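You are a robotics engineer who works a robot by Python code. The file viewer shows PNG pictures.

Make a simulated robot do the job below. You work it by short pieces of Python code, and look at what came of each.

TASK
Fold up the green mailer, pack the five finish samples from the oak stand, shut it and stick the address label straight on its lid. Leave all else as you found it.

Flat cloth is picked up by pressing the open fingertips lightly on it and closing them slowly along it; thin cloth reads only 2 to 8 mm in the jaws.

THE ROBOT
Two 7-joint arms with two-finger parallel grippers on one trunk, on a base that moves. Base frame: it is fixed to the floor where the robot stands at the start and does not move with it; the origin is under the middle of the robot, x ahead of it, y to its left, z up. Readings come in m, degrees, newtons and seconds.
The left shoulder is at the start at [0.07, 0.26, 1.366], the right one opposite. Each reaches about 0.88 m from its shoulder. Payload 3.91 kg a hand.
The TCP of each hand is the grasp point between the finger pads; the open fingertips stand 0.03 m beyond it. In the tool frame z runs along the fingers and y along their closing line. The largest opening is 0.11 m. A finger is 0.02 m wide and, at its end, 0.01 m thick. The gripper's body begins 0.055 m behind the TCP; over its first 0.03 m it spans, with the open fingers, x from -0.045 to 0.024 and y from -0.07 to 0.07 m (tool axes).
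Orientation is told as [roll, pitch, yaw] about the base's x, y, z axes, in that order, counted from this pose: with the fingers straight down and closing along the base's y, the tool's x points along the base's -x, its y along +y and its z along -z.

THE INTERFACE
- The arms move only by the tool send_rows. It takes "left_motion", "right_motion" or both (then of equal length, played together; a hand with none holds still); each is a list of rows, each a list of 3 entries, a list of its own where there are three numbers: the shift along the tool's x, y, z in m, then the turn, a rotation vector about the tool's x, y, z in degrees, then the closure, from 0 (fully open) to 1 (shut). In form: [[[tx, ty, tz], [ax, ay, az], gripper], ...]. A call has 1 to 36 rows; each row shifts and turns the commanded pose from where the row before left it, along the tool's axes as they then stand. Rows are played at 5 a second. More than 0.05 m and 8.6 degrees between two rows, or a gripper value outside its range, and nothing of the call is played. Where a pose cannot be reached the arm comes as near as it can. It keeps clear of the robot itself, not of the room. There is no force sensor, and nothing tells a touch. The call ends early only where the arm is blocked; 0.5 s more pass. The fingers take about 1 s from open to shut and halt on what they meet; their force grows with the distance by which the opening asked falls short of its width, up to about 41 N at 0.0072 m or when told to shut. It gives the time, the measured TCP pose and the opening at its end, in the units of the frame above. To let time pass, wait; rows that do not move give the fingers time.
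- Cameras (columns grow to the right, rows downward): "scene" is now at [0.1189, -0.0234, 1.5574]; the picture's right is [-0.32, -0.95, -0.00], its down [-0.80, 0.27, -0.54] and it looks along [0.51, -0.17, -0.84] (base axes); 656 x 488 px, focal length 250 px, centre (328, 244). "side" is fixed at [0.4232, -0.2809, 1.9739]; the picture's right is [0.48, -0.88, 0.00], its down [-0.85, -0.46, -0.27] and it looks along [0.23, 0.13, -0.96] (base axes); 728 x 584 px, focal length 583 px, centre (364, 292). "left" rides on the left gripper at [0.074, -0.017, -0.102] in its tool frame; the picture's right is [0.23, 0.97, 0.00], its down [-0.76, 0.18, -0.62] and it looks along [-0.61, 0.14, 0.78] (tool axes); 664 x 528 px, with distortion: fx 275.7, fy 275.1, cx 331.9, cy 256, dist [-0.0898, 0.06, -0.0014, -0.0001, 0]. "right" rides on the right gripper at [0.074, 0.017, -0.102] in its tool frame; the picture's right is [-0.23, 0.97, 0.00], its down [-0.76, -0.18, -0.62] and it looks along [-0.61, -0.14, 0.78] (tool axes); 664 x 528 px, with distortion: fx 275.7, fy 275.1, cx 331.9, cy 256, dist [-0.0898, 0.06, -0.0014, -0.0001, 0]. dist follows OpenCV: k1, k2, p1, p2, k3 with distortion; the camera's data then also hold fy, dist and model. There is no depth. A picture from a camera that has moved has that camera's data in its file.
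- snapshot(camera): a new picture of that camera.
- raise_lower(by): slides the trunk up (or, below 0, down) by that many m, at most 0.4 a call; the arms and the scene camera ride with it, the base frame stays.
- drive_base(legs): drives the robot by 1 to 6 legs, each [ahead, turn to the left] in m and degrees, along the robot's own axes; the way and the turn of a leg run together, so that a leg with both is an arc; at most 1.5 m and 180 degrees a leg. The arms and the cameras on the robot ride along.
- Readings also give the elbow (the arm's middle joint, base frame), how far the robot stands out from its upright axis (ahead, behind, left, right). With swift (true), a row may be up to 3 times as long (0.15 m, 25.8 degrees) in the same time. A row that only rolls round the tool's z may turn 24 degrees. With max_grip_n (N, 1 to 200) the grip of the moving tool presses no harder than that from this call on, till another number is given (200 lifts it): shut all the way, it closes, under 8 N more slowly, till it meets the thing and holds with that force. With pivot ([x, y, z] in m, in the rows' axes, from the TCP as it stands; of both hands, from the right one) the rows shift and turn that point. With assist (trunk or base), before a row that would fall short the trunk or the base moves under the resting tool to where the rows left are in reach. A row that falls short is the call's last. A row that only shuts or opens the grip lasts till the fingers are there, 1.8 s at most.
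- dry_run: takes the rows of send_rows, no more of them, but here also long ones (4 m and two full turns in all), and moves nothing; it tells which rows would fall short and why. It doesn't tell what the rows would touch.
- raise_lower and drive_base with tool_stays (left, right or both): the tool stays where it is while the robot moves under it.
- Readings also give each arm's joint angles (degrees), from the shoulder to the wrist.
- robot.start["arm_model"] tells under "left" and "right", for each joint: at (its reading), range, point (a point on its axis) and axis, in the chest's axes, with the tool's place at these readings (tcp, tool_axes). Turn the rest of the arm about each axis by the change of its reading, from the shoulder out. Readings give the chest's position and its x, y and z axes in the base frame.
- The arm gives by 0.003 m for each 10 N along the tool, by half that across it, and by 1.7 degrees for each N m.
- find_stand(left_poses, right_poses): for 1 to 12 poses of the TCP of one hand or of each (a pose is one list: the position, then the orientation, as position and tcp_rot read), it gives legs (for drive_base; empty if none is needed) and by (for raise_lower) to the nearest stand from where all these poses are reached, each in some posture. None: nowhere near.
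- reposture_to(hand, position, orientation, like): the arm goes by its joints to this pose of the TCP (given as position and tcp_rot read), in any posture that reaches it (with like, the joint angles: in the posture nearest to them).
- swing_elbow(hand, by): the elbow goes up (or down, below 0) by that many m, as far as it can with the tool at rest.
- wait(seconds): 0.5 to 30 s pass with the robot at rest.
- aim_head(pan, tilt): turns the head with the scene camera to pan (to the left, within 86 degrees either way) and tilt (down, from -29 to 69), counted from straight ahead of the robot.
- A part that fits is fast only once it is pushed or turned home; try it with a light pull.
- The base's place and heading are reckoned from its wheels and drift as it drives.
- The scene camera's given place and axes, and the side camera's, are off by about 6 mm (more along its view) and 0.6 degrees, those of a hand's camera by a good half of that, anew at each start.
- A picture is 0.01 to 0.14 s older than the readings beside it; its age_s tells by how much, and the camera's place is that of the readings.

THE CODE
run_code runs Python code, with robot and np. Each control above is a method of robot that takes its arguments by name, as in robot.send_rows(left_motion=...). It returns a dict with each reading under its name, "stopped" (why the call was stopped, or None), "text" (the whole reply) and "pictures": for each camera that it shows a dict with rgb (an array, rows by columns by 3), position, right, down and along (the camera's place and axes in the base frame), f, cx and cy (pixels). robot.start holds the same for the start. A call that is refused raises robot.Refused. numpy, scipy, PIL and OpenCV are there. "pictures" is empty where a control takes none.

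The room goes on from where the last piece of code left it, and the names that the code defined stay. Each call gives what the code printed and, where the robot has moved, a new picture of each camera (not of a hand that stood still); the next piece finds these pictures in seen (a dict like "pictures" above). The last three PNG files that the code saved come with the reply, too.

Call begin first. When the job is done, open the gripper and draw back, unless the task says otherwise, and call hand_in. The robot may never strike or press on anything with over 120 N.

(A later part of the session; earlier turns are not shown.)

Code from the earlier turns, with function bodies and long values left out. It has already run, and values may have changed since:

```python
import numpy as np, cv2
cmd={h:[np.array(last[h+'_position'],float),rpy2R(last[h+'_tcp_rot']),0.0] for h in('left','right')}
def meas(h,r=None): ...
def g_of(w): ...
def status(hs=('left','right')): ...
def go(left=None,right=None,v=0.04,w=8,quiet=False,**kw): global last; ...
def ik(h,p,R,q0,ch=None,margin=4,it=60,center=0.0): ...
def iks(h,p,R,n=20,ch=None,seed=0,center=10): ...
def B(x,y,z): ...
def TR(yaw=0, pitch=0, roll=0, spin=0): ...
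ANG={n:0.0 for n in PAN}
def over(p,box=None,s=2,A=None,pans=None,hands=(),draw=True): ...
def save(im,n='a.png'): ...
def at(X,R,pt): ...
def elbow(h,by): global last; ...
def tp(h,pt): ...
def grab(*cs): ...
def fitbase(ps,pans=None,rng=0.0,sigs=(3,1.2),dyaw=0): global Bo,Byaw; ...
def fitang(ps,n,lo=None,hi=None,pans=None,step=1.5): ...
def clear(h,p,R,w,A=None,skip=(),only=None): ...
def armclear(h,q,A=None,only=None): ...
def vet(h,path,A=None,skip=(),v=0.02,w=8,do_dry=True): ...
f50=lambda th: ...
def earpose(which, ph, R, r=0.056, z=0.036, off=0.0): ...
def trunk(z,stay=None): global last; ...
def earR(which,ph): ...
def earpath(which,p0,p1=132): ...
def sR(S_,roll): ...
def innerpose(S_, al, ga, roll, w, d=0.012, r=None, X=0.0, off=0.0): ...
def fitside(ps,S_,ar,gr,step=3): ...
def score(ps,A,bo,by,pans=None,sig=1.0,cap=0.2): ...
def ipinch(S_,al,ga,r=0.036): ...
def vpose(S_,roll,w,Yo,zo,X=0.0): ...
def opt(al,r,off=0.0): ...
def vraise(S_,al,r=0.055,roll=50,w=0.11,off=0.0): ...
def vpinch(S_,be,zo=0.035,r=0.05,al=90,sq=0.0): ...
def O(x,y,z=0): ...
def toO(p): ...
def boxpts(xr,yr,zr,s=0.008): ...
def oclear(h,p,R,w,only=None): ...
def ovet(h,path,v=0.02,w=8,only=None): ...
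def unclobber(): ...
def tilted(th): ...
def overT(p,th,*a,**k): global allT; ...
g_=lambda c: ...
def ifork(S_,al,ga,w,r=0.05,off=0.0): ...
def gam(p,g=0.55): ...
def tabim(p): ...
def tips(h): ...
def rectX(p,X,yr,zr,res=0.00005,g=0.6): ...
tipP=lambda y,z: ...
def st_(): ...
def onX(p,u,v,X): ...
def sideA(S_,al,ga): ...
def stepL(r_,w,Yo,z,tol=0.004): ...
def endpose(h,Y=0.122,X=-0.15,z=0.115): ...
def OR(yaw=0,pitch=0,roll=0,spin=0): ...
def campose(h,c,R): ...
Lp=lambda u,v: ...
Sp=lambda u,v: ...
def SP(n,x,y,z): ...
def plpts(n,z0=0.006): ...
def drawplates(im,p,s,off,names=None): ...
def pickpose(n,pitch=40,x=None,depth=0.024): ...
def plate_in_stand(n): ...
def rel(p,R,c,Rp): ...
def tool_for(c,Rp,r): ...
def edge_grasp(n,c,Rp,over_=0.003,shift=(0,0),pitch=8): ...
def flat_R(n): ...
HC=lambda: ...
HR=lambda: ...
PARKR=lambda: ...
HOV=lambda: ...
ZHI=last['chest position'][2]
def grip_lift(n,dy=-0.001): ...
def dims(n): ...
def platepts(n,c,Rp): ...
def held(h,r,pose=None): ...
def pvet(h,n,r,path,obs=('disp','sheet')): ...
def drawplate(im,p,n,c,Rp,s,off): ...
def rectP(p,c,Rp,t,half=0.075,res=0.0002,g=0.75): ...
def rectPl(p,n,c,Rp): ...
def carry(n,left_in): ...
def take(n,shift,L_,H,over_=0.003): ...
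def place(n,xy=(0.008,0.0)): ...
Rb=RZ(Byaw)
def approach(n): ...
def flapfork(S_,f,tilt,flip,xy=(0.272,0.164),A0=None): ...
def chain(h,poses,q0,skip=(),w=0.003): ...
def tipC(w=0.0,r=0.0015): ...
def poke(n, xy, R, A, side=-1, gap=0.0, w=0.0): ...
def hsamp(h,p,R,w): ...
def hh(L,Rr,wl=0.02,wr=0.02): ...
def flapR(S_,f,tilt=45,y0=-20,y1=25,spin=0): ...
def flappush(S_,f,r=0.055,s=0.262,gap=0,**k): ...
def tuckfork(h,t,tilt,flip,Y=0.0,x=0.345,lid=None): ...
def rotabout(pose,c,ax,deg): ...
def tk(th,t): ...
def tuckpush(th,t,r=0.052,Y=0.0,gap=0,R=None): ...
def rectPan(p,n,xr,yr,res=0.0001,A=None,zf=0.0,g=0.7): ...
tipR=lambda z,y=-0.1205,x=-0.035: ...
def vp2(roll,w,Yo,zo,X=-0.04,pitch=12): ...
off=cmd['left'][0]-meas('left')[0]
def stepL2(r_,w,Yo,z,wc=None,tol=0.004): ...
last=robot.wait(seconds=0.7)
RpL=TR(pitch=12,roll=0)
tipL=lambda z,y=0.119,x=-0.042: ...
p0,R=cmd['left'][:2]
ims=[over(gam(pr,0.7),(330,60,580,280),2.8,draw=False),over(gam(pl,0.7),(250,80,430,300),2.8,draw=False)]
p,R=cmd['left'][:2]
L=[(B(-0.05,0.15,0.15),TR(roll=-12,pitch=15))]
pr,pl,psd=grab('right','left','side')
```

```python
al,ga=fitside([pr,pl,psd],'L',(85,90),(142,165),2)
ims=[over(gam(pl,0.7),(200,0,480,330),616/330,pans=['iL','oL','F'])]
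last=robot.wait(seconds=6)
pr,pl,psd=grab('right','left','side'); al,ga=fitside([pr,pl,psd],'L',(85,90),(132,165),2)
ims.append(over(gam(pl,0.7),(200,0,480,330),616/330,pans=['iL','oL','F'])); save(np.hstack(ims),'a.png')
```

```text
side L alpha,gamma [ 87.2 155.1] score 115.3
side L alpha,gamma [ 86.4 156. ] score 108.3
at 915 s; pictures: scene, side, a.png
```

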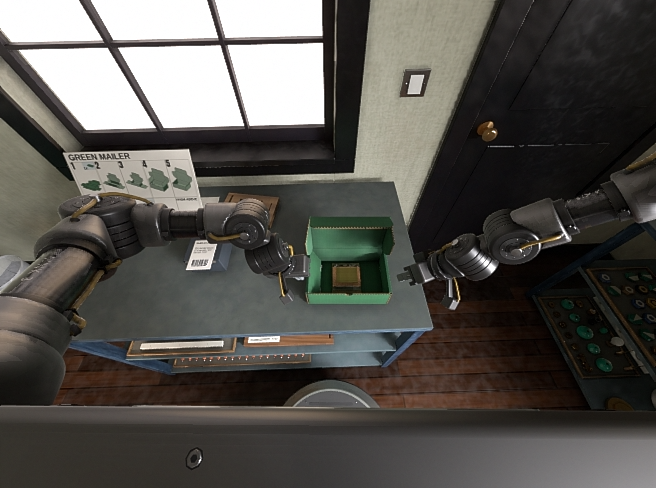

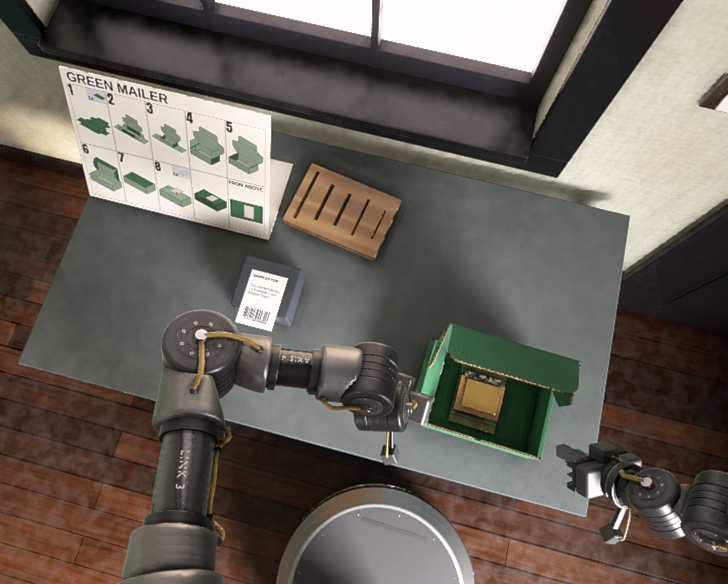

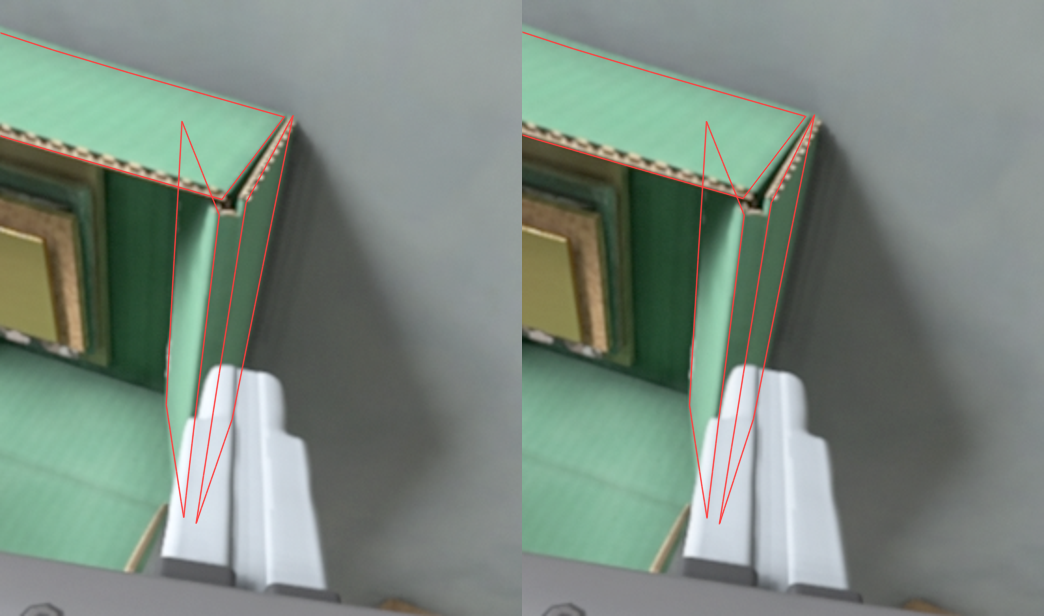

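```python
V2=dict(X=-0.008,pitch=27)
elbow('left',-0.10); cmd['left'][2]=1.0
P0=vp2(12,0.056,0.140,0.033,**V2)
L=[(P0[0]-P0[1][:,2]*0.075,P0[1],P0[2]),P0]
seq=[(12,0.040,0.132,0.031),(11,0.032,0.129,0.030),(9,0.027,0.1285,0.030),(7,0.023,0.1285,0.030),(5,0.019,0.1285,0.030),(3,0.015,0.1285,0.030),(1.5,0.011,0.1285,0.030)]
assert vet('left',L); assert vet('left',L+[vp2(*s,**V2) for s in seq]+[vp2(0,0.01,0.1285,0.012,**V2)],skip=('oL','iL','rL','eFL','eKL'))
go(left=L[:1],v=0.03,quiet=True); go(left=L[1:],v=0.015)
off=cmd['left'][0]-meas('left')[0]; print(off)
def stepL2(r_,w,Yo,z,wc=None,tol=0.004):
    p,R,g=vp2(r_,w,Yo,z,**V2); go(left=[(p+off,R,g if wc is None else g_of(wc))],v=0.004,w=3,quiet=True); ww=last['left_gripper_width']
    o=tp('left',(0,ww/2,0.03)); i=tp('left',(0,-ww/2,0.03)); print('roll %.0f w %.4f/%.4f'%(r_,w,ww),'outer',o,'inner',i[1:]); return ww-w<tol
for s in seq:
    if not stepL2(*s): break
stepL2(0,0.0088,0.1285,0.030,wc=0.0); ANG.update(sideA('L',90,180))
print('palm edge',tp('left',(0.024,0,-0.055)))
pr,pl=grab('right','left')
save(np.hstack([over(gam(pr,0.7),(330,60,580,280),2.8,draw=False),over(gam(pl,0.7),(200,0,480,330),616/330,draw=False)]),'a.png')
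```

```text
None [0.4212, -0.0414, 1.1232] [52.3, 23.5, -71.4, 106.1, -82.2, -42.5, 156.7]
left n 6 ik 0.0 [ 41.  22. -77.  94. -42. -59. 124.] clear (9.9, 'oL', 'tip+', 5) arm (61, 'dL', 'j6', 5)
every row is in reach
left n 14 ik 0.0 [ 35.  16. -69.  87. -43. -71. 111.] clear (-4.1, 'rL', 'body', 13) arm (55, 'dL', 'j6', 13)
every row is in reach
left p [ 0.6066 -0.33    0.8257] rpy [-13.5 -26.5  17.3] w 0.0554 err mm [-1.6 -0.4  0.4] deg 0.2 q [47.7, 21.5, -85.7, 94.6, -41.8, -56.2, 132.5]
[ 0.0016  0.0004 -0.0004]
roll 12 w 0.0400/0.0397 outer [-0.0067  0.131   0.03  ] inner [0.0922 0.0383]
roll 11 w 0.0320/0.0320 outer [-0.0068  0.1301  0.0293] inner [0.0987 0.0354]
roll 9 w 0.0270/0.0249 outer [-0.0062  0.1287  0.0305] inner [0.1041 0.0344]
roll 7 w 0.0230/0.0228 outer [-0.0065  0.1292  0.0307] inner [0.1066 0.0335]
roll 5 w 0.0190/0.0193 outer [-0.0064  0.1274  0.029 ] inner [0.1081 0.0307]
roll 3 w 0.0150/0.0150 outer [-0.0057  0.1279  0.0297] inner [0.1129 0.0305]
roll 2 w 0.0110/0.0099 outer [-0.0064  0.1281  0.0309] inner [0.1182 0.0311]
roll 0 w 0.0088/0.0088 outer [-0.0067  0.1284  0.0309] inner [0.1196 0.031 ]
palm edge [-0.0671  0.1248  0.0954]
at 925 s; pictures: scene, left, side, a.png
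```

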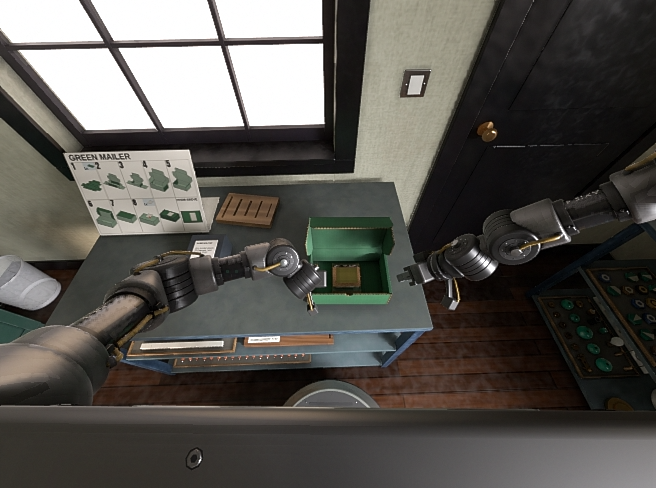

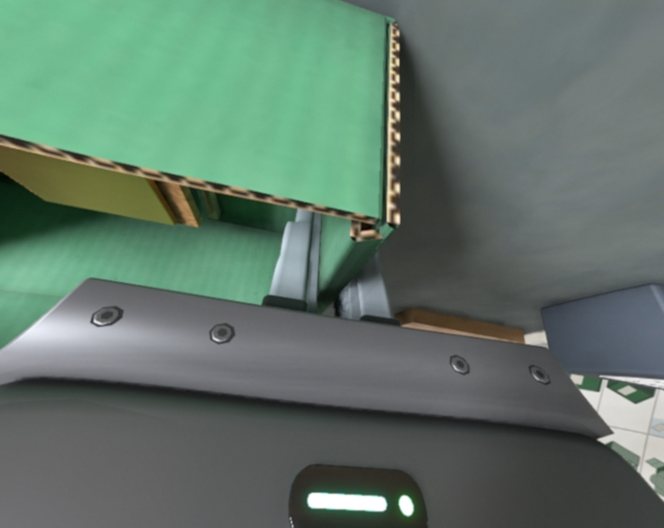

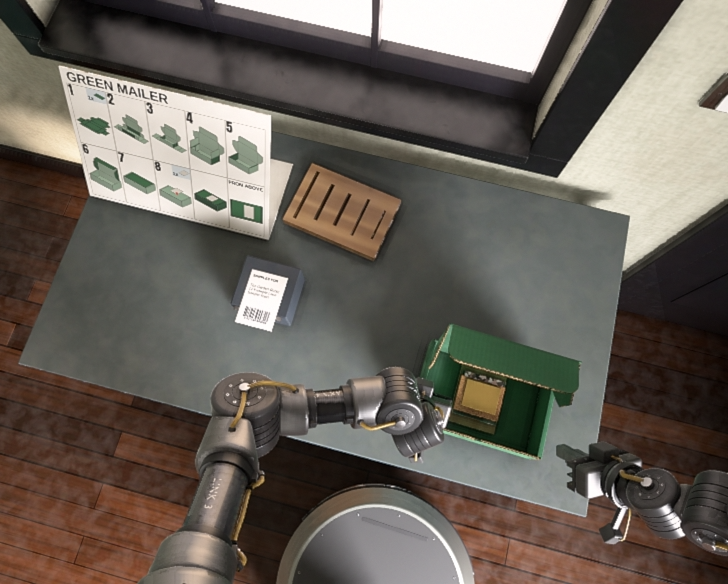

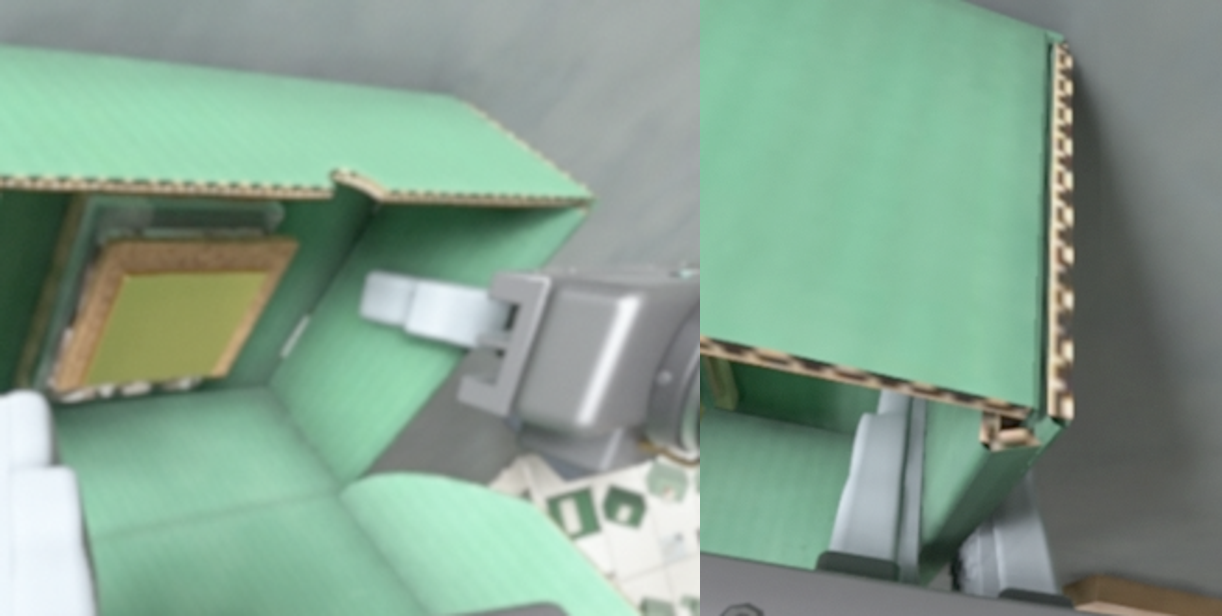

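```python
p0,R=cmd['left'][:2]
go(left=[(p0,R,g_of(0.0105))],quiet=True); print(last['left_gripper_width'])
ims=[]
def lk():
    pl=grab('left'); ims.append(over(gam(pl,0.7),(310,180,430,300),3.2,draw=False))
lk()
for dz in (0.005,0.010,0.013,0.016,0.019,0.022):
    go(left=[(p0+[0,0,-dz],R)],v=0.003,quiet=True); print(dz,'palm',tp('left',(0.024,0,-0.055)),'tip',tp('left',(0.01,0,0.03))[2],last['left_gripper_width'])
    if dz in(0.010,0.016,0.022): lk()
save(np.hstack(ims),'a.png'); pr=grab('right'); save(over(gam(pr,0.7),(330,60,580,280),2.8,draw=False),'b.png')
```

```text
0.0106
0.005 palm [-0.0681  0.1235  0.091 ] tip 0.02173832949376242 0.0109
0.01 palm [-0.0663  0.125   0.0849] tip 0.015529939989359476 0.009
0.013 palm [-0.066   0.123   0.0836] tip 0.014121727018725716 0.0112
0.016 palm [-0.066   0.123   0.0832] tip 0.01372172701872576 0.0112
0.019 palm [-0.0657  0.1243  0.082 ] tip 0.012413650039541979 0.0112
0.022 palm [-0.0666  0.1236  0.0809] tip 0.01119778201643129 0.0112
at 931 s; pictures: scene, left, side, a.png, b.png
```

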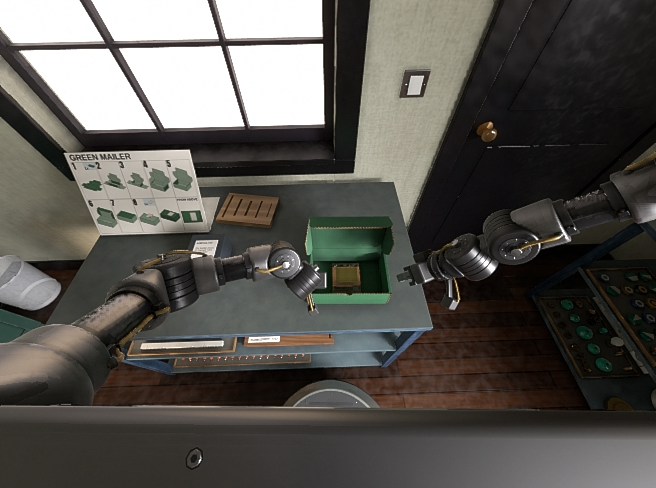

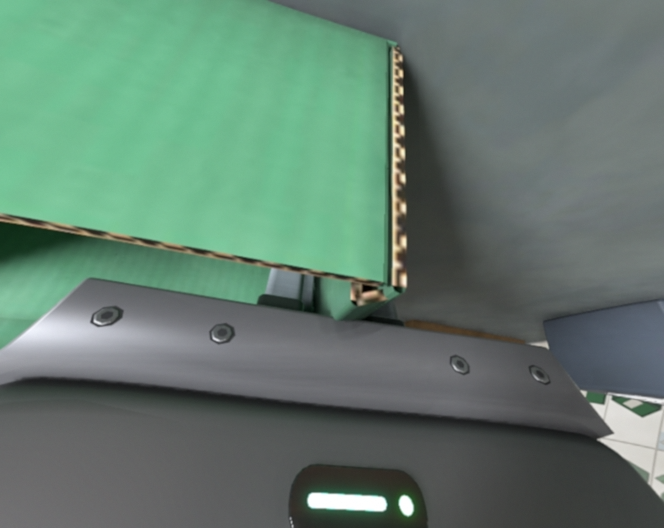

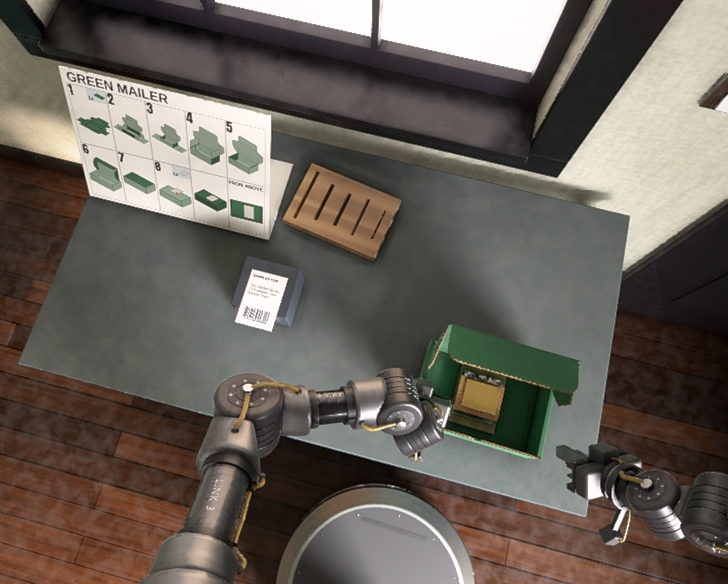

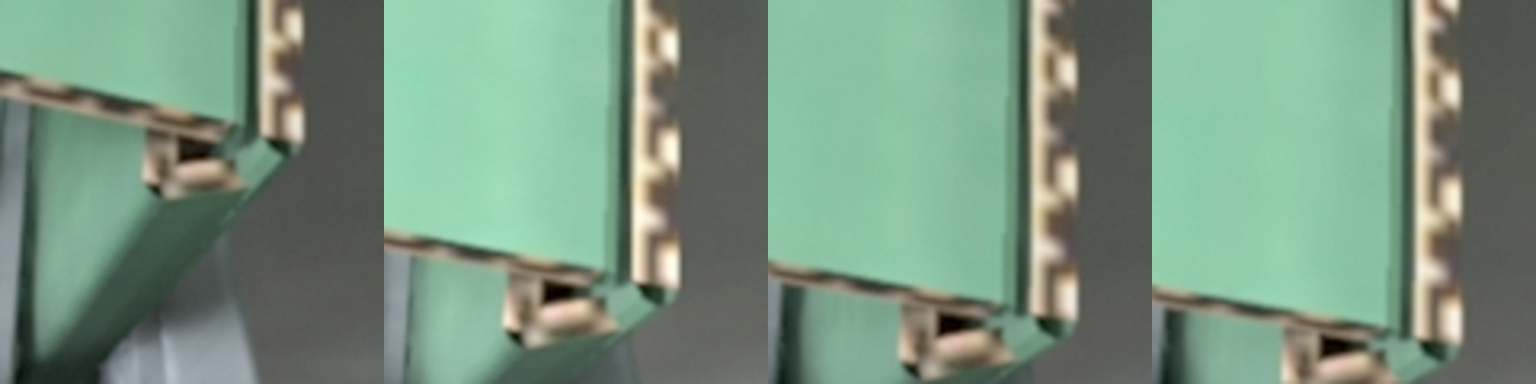

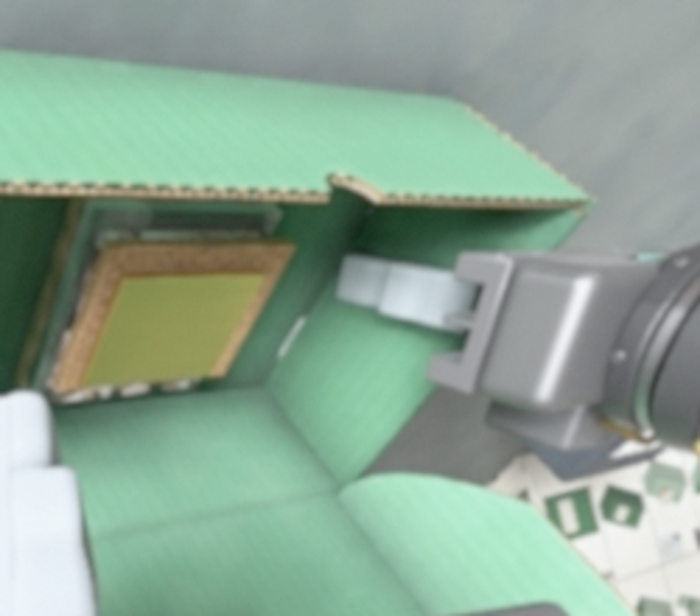

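```python
ims=[]
def lk():
    pl=grab('left'); ims.append(over(gam(pl,0.7),(320,240,420,330),3.8,draw=False)); print('palm',tp('left',(0.024,0,-0.055)),last['left_gripper_width'])
lk()
go(left=[(p0+[0,0,-0.019],R)],v=0.003,quiet=True)
go(left=[(None,None,g_of(0.007))],quiet=True); lk()
go(left=[(None,None,1.0)],quiet=True); lk()
go(left=[(None,None,g_of(0.008))],quiet=True); go(left=[(p0+[0,0,-0.023],R)],v=0.003,quiet=True); lk()
save(np.hstack(ims),'a.png'); pr=grab('right'); save(over(gam(pr,0.7),(330,60,580,280),2.8,draw=False),'b.png')
```

```text
palm [-0.0666  0.1236  0.0809] 0.0112
palm [-0.0662  0.1247  0.0812] 0.0092
palm [-0.0662  0.1247  0.081 ] 0.0088
palm [-0.0659  0.1238  0.0802] 0.0101
at 935 s; pictures: scene, side, a.png, b.png
```

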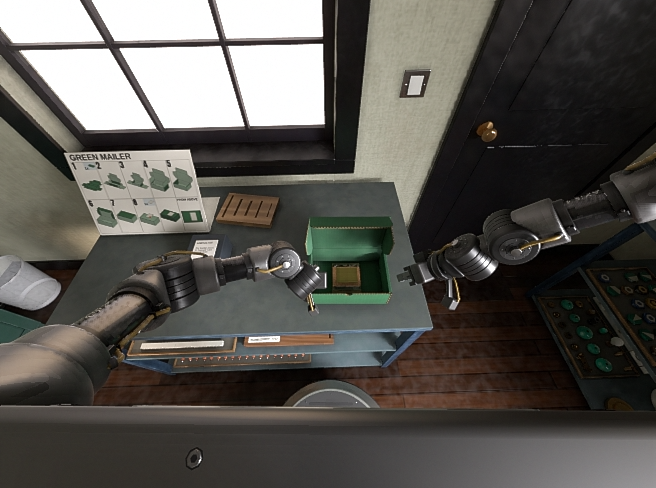

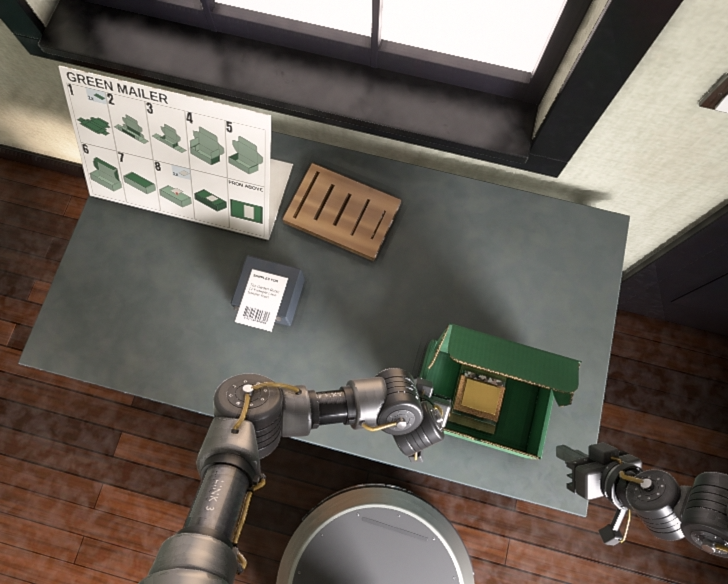

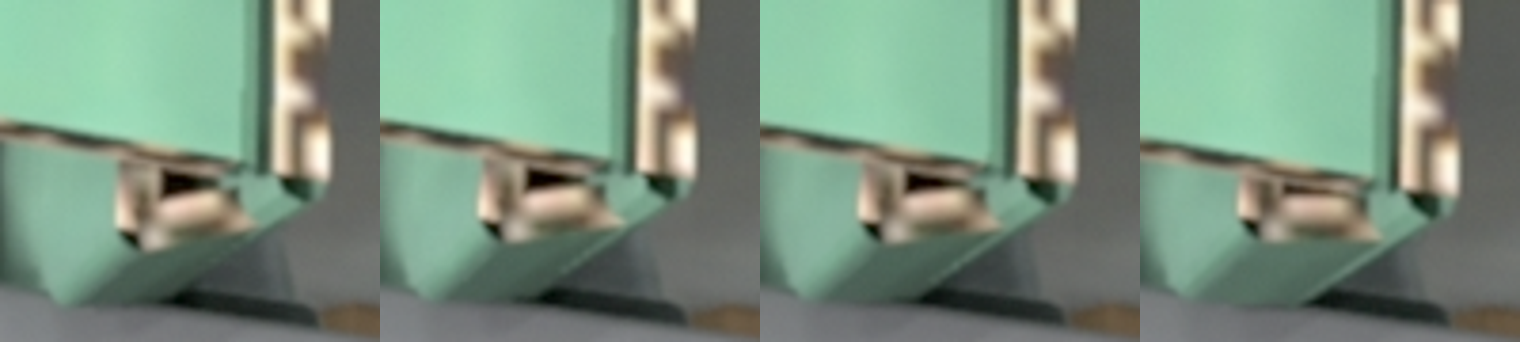

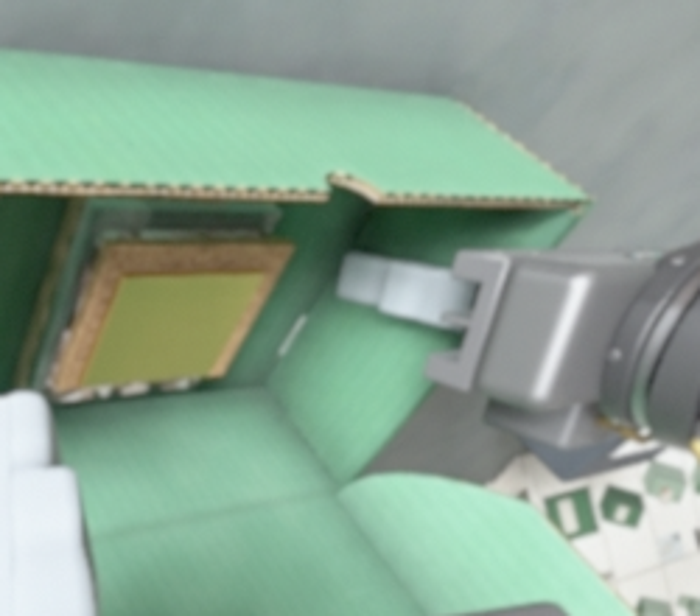

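```python
ims=[]
go(left=[(None,None,g_of(0.0045))],quiet=True); lk()
go(left=[(None,None,g_of(0.0085))],quiet=True); lk()
go(left=[(p0+[0,0,-0.026],R)],v=0.003,quiet=True); lk()
go(left=[(None,None,g_of(0.013))],quiet=True); lk()
save(np.hstack(ims),'a.png'); pr=grab('right'); save(over(gam(pr,0.7),(330,60,580,280),2.8,draw=False),'b.png'); status(['left'])
```

```text
palm [-0.0659  0.124   0.0801] 0.0091
palm [-0.0659  0.1237  0.0798] 0.0095
palm [-0.0658  0.1246  0.0791] 0.0096
palm [-0.0658  0.1247  0.0791] 0.0124
left p [ 0.6084 -0.3234  0.8004] rpy [ -0.5 -25.9  11.3] w 0.0124 err mm [-0.2  0.   9.8] deg 1.2 q [47.2, 14.5, -84.5, 84.8, -54.2, -61.4, 135.6]
at 937 s; pictures: scene, side, a.png, b.png
```

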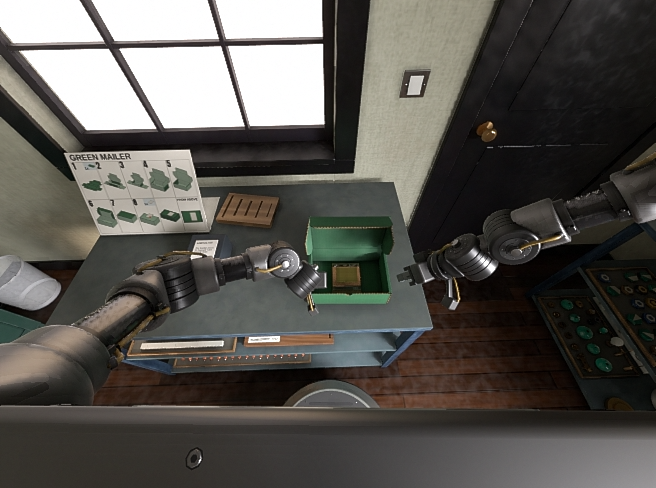

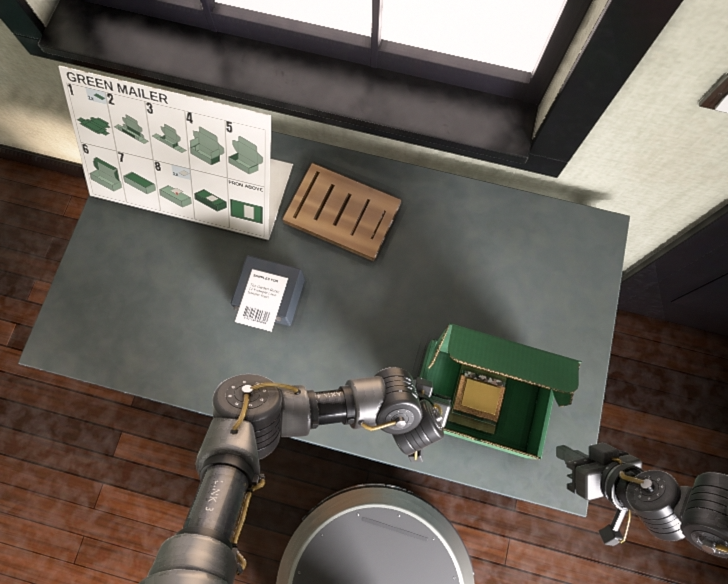

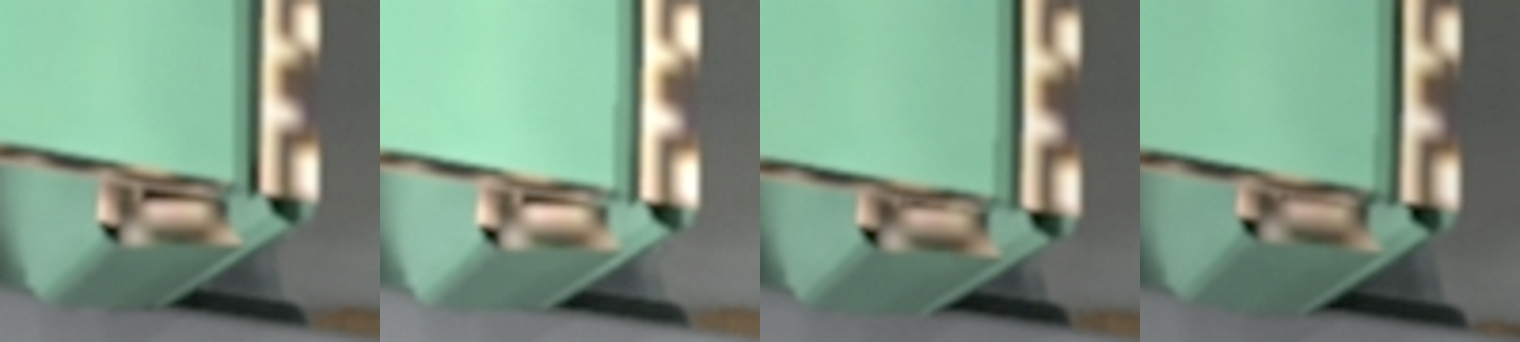

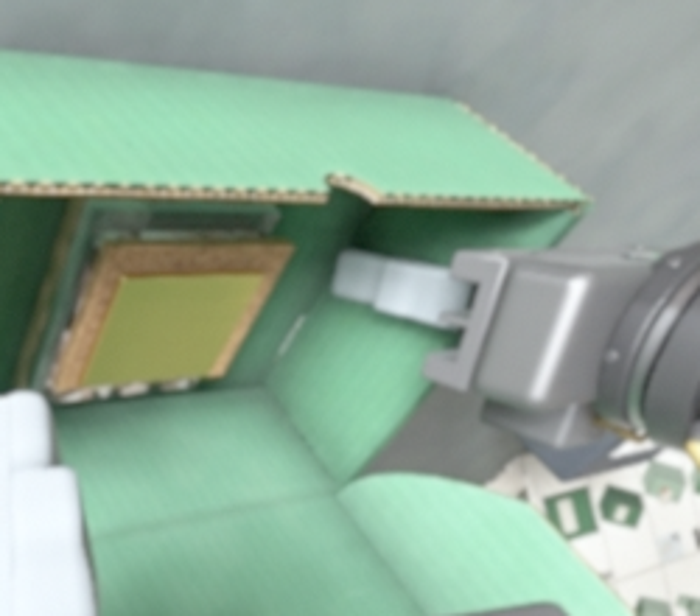

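```python
ims=[]
go(left=[(None,None,g_of(0.026))],quiet=True)
go(left=[(p0+[0,0,-0.015],R)],v=0.003,quiet=True)
go(left=[(p0,R)],v=0.008,quiet=True); last=robot.wait(seconds=1.5)
pl=grab('left'); ims.append(over(gam(pl,0.7),(310,180,430,300),4,draw=False))
pr=grab('right'); ims.append(over(gam(pr,0.7),(380,110,540,270),3,draw=False))
save(np.hstack(ims),'a.png')
```

```text
at 942 s; pictures: scene, left, side, a.png
```

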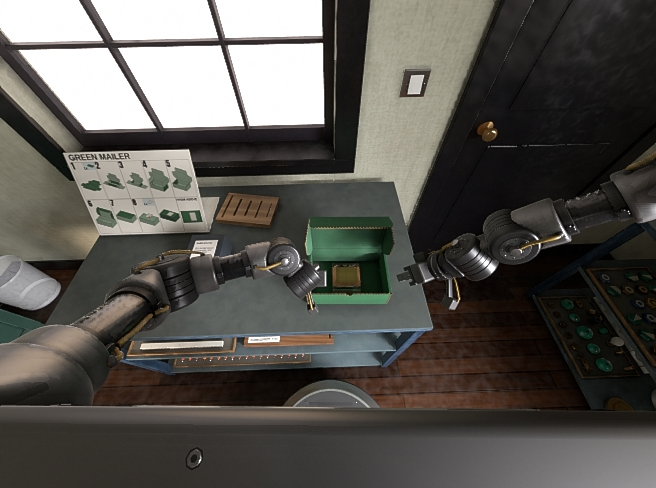

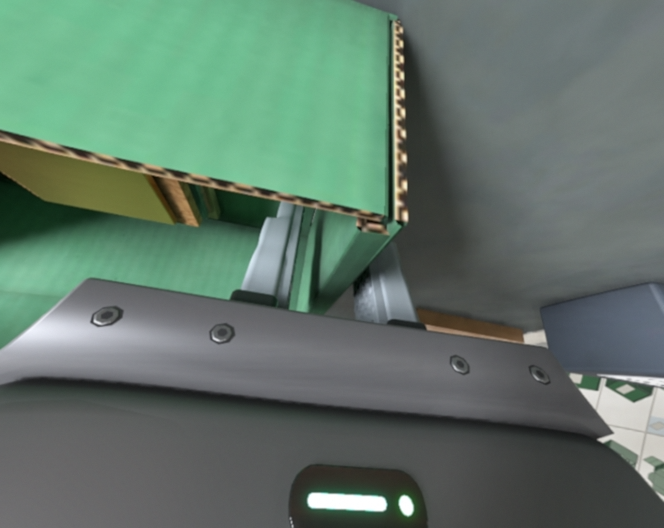

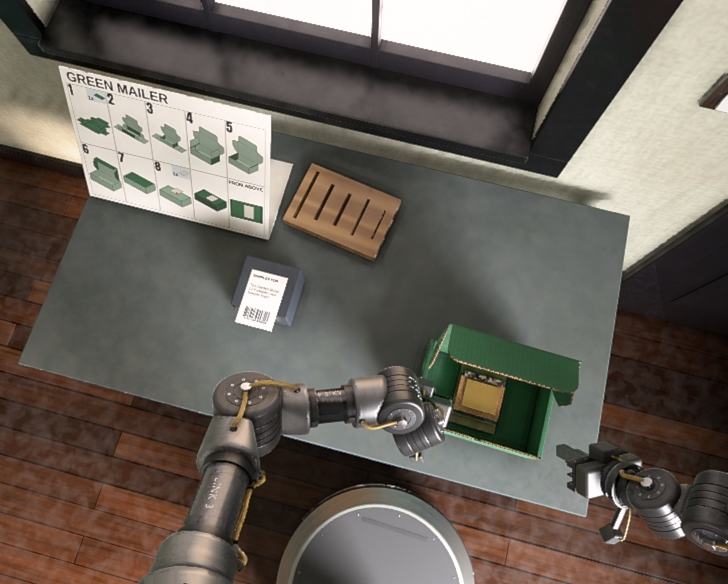

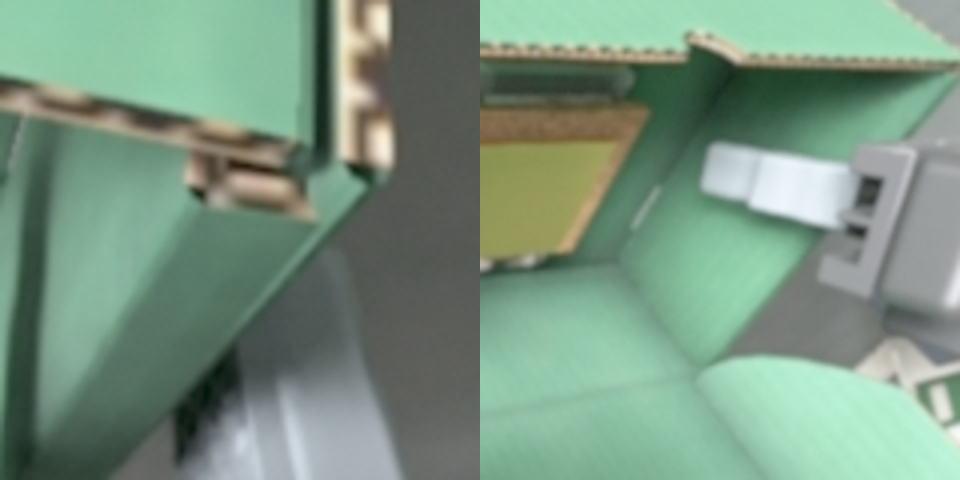

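```python
RpL=TR(pitch=22,roll=8)
tipL=lambda z,y=0.1225,x=-0.03:(at(B(x,y,z),RpL,(0.008,0,0.03)),RpL)
L=[(p0+Rb@[-0.02,0,0.072],R)]; L2=[(*tipL(0.102),1.0),tipL(0.093)]
assert vet('left',L+L2+[tipL(0.075)],skip=('oL','rL','iL','eFL','eKL'))
go(left=L,v=0.02,quiet=True); go(left=L2,v=0.01); print(tp('left',(0.008,0,0.03)))
pl=grab('left'); save(over(gam(pl,0.7),(250,80,430,300),2.8,hands=('left',),pans=['rL']),'a.png')
```

```text
left n 8 ik 0.0321 [ 61.   8. -94.  88. -80. -50. 168.] clear (20.9, 'dL', 'block', 0) arm (43, 'tuck', 'j5', 7)
every row is in reach
left p [ 0.5953 -0.3323  0.885 ] rpy [  8.3 -22.2  11.1] w 0.0002 err mm [-1.  -0.4  1.2] deg 0.4 q [19.0, 2.4, -39.2, 99.4, -31.5, -102.7, 70.9]
[-0.031   0.1224  0.0942]
at 945 s; pictures: scene, left, side, a.png
```

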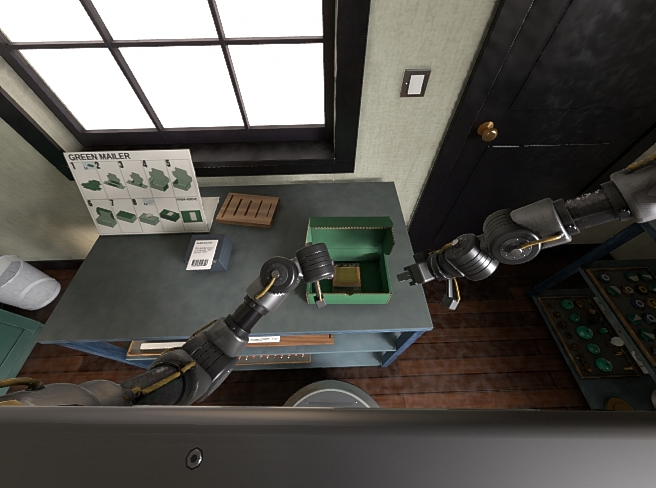

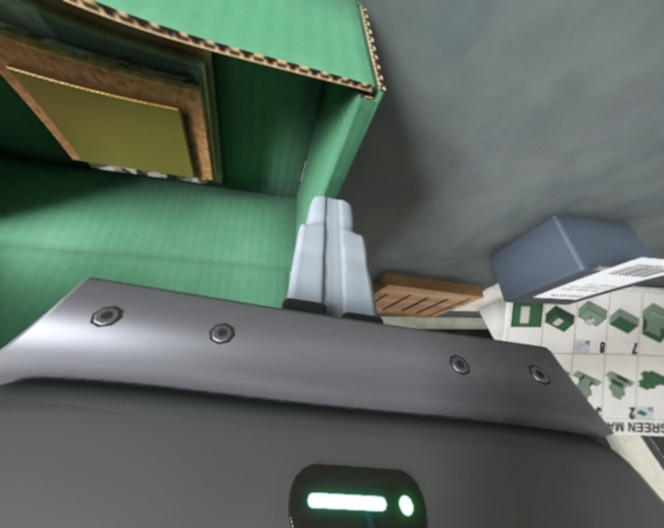

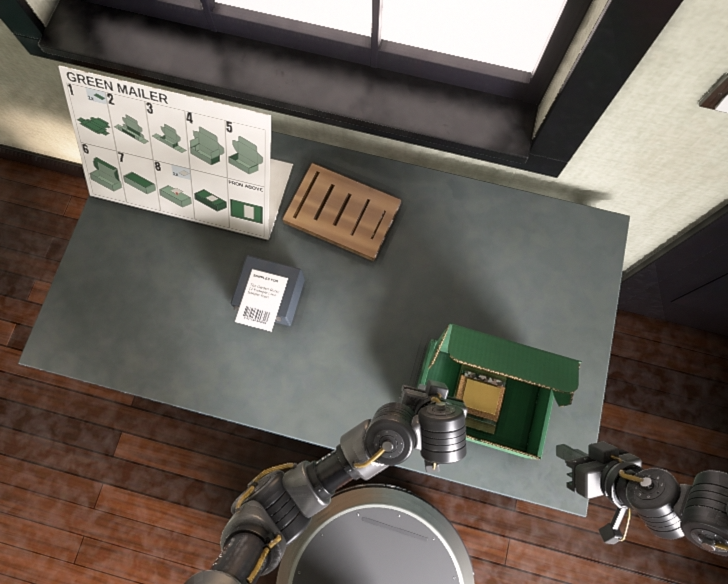

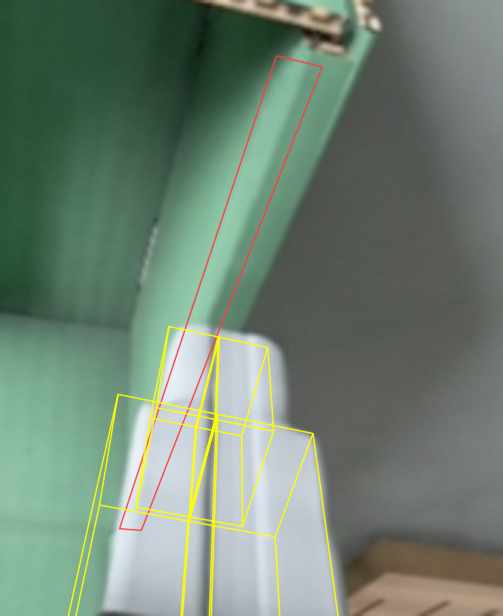

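```python
for z in (0.084,0.080,0.077,0.074,0.071):
    go(left=[tipL(z,y=0.122)],v=0.003,quiet=True); print(z,tp('left',(0.008,0,0.03)))
go(left=[tipL(0.082,y=0.122),tipL(0.094,y=0.122)],v=0.004,quiet=True)
p,R=endpose('left'); L=[tipL(0.115),(p+[0,0,0.03],TR(yaw=-20,pitch=35),1.0),(p,R)]
assert vet('left',L); go(left=L,v=0.025)
pE2,pr=grab('left','right')
save(np.hstack([rectX(pE2,-0.079,(0.110,0.134),(0.068,0.088),res=0.00004),over(gam(pr,0.7),(380,110,540,270),500/160,draw=False)]),'a.png')
```

```text
0.084 [-0.0311  0.1214  0.0848]
0.08 [-0.0311  0.1219  0.0832]
0.077 [-0.0315  0.1213  0.0826]
0.074 [-0.0315  0.1214  0.0825]
0.071 [-0.0308  0.1205  0.0811]
left n 10 ik 0.0 [ 41.  25. -97. 104.  22. -50.  52.] clear (21.7, 'iL', 'tip-', 0) arm (61, 'tuck', 'j6', 0)
every row is in reach
left p [ 0.6042 -0.3856  0.8782] rpy [  0.1 -55.3 -23.8] w 0.0002 err mm [0.4 0.5 0.8] deg 0.3 q [45.1, 24.3, -103.8, 103.7, 24.4, -50.6, 55.8]
at 952 s; pictures: scene, left, side, a.png
```

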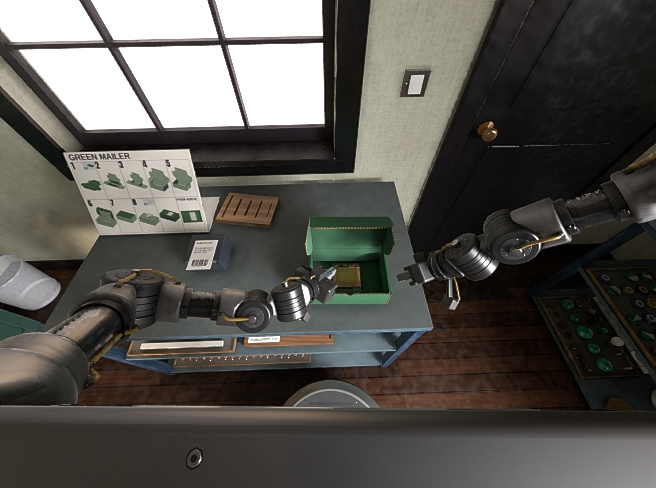

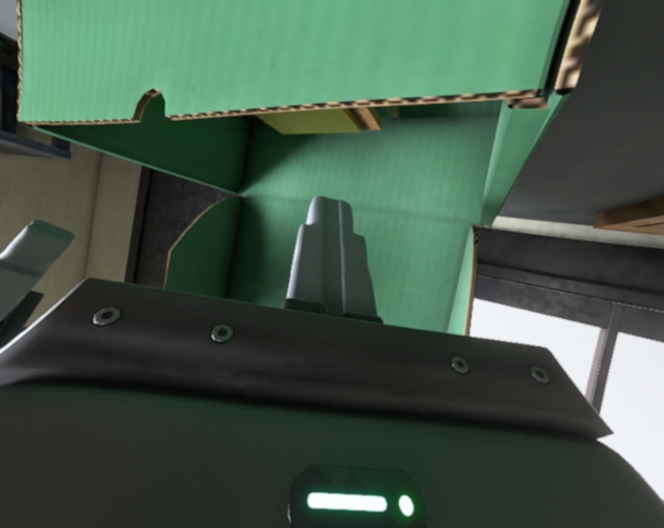

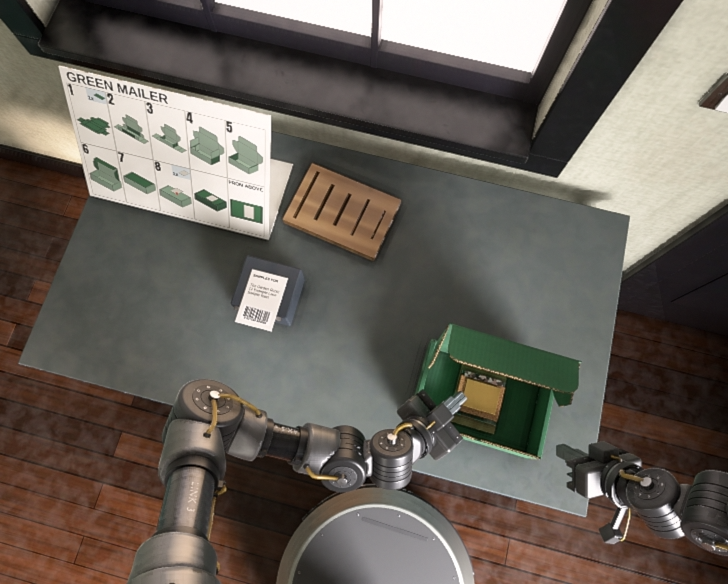

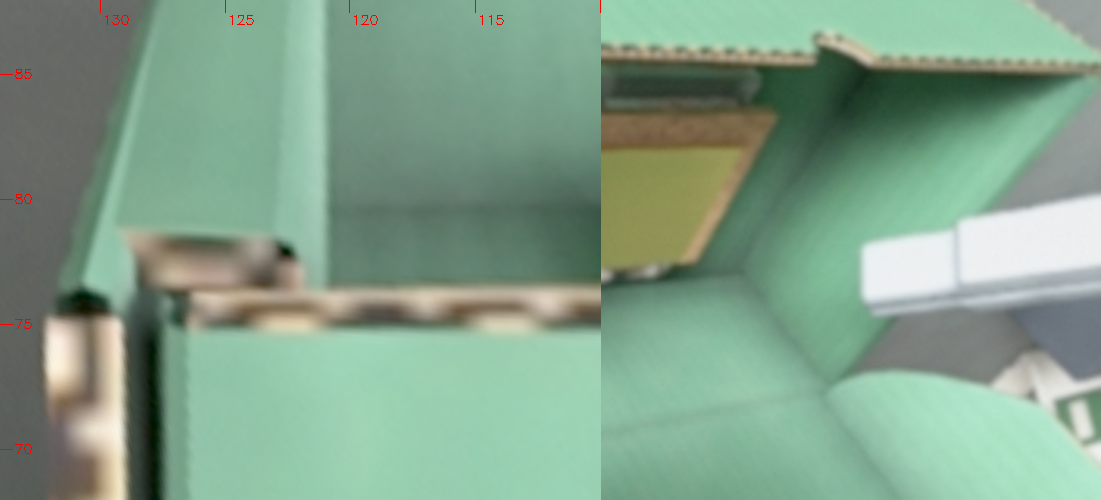

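```python
p,R=cmd['left'][:2]
L=[(p+[0,0,0.05],TR(yaw=-35,pitch=33)),(B(-0.09,0.13,0.27),TR(roll=-22,pitch=15,spin=-20))]
assert vet('left',L); go(left=L,v=0.03,quiet=True)
RPU=TR(roll=-17,pitch=8,spin=-20); ANG['tuck']=64
(p,R),A=tuckpush(0,64,gap=0.03)
L=[(B(-0.05,0.06,0.345),R),(p,R)]; assert vet('left',L); go(left=L,v=0.03)
Rr=[(B(-0.04,-0.24,0.22),TR(pitch=10,roll=25,spin=20),g_of(0.08))]; assert vet('right',Rr); go(right=Rr,v=0.03)
trunk(ZHI-0.07,stay='both')
pr,pl,psd=grab('right','left','side')
fitbase([pr,pl,psd],['F','oL','oR','iL','iR','lid'],0,(3,2,1))
fitang([pr,pl,psd],'lid',-10,10,pans=['lid','dL','dR','tuck']); fitang([pr,pl,psd],'tuck',50,80);fitang([pr,pl,psd],'dL',70,100);fitang([pr,pl,psd],'dR',70,100); status()
save(np.hstack([over(gam(pl,0.7),(150,0,650,330),1.7,hands=('left',)),over(gam(pr,0.7),(200,0,660,330),1.7)]),'a.png')
```

```text
left n 10 ik 0.0 [ 82.  27. -93. 129. -69. -28. 163.] clear (25.2, 'dL', 'body', 1) arm (87, 'tuck', 'j6', 2)
every row is in reach
left n 12 ik 0.0002 [ 93.   3. -96.  80. -66.  -0. 147.] clear (25.0, 'tuck', 'tip+', 9) arm (165, 'tuck', 'j6', 11)
every row is in reach
left p [ 0.7027 -0.4283  1.0806] rpy [-13.2 -13.3  -8.8] w 0.0002 err mm [-0.9 -2.1  1.5] deg 0.5 q [90.5, 2.7, -93.7, 79.2, -68.2, -2.6, 145.4]
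right n 6 ik 0.0 [  84.   58. -110.  110.  -42.   -1.  114.] clear (68.0, 'dR', 'tip-', 0) arm (140, 'tuck', 'j6', 0)
every row is in reach
right p [ 0.6611 -0.6855  0.9823] rpy [ 20.6 -17.8  30.1] w 0.0798 err mm [ 0.5 -1.1  2. ] deg 0.3 q [95.3, 56.0, -125.1, 111.6, -34.6, 0.7, 118.1]
None [0.1347, -0.4833, 1.266]
base moved mm [-3.8  1.7] deg -0.29 -> [ 0.6486 -0.4404  0.7603] 11.05
lid 0.1 score 216.3 next -9.8
tuck 61.6 score 93.3 next 43.7
dL 83.9 score 30.7 next 11.5
dR 86.5 score 41.7 next 22.7
left p [ 0.7027 -0.4276  1.0812] rpy [-13.2 -13.5  -8.6] w 0.0002 err mm [-0.9 -1.4  2.1] deg 0.4 q [98.2, 2.8, -89.4, 80.2, -74.0, 3.3, 148.3]
right p [ 0.6609 -0.6862  0.9822] rpy [ 20.5 -17.9  30.2] w 0.0798 err mm [ 0.3 -1.8  1.9] deg 0.2 q [104.5, 58.6, -122.0, 116.7, -43.1, 4.8, 123.7]
at 960 s; pictures: scene, right, left, side, a.png
```

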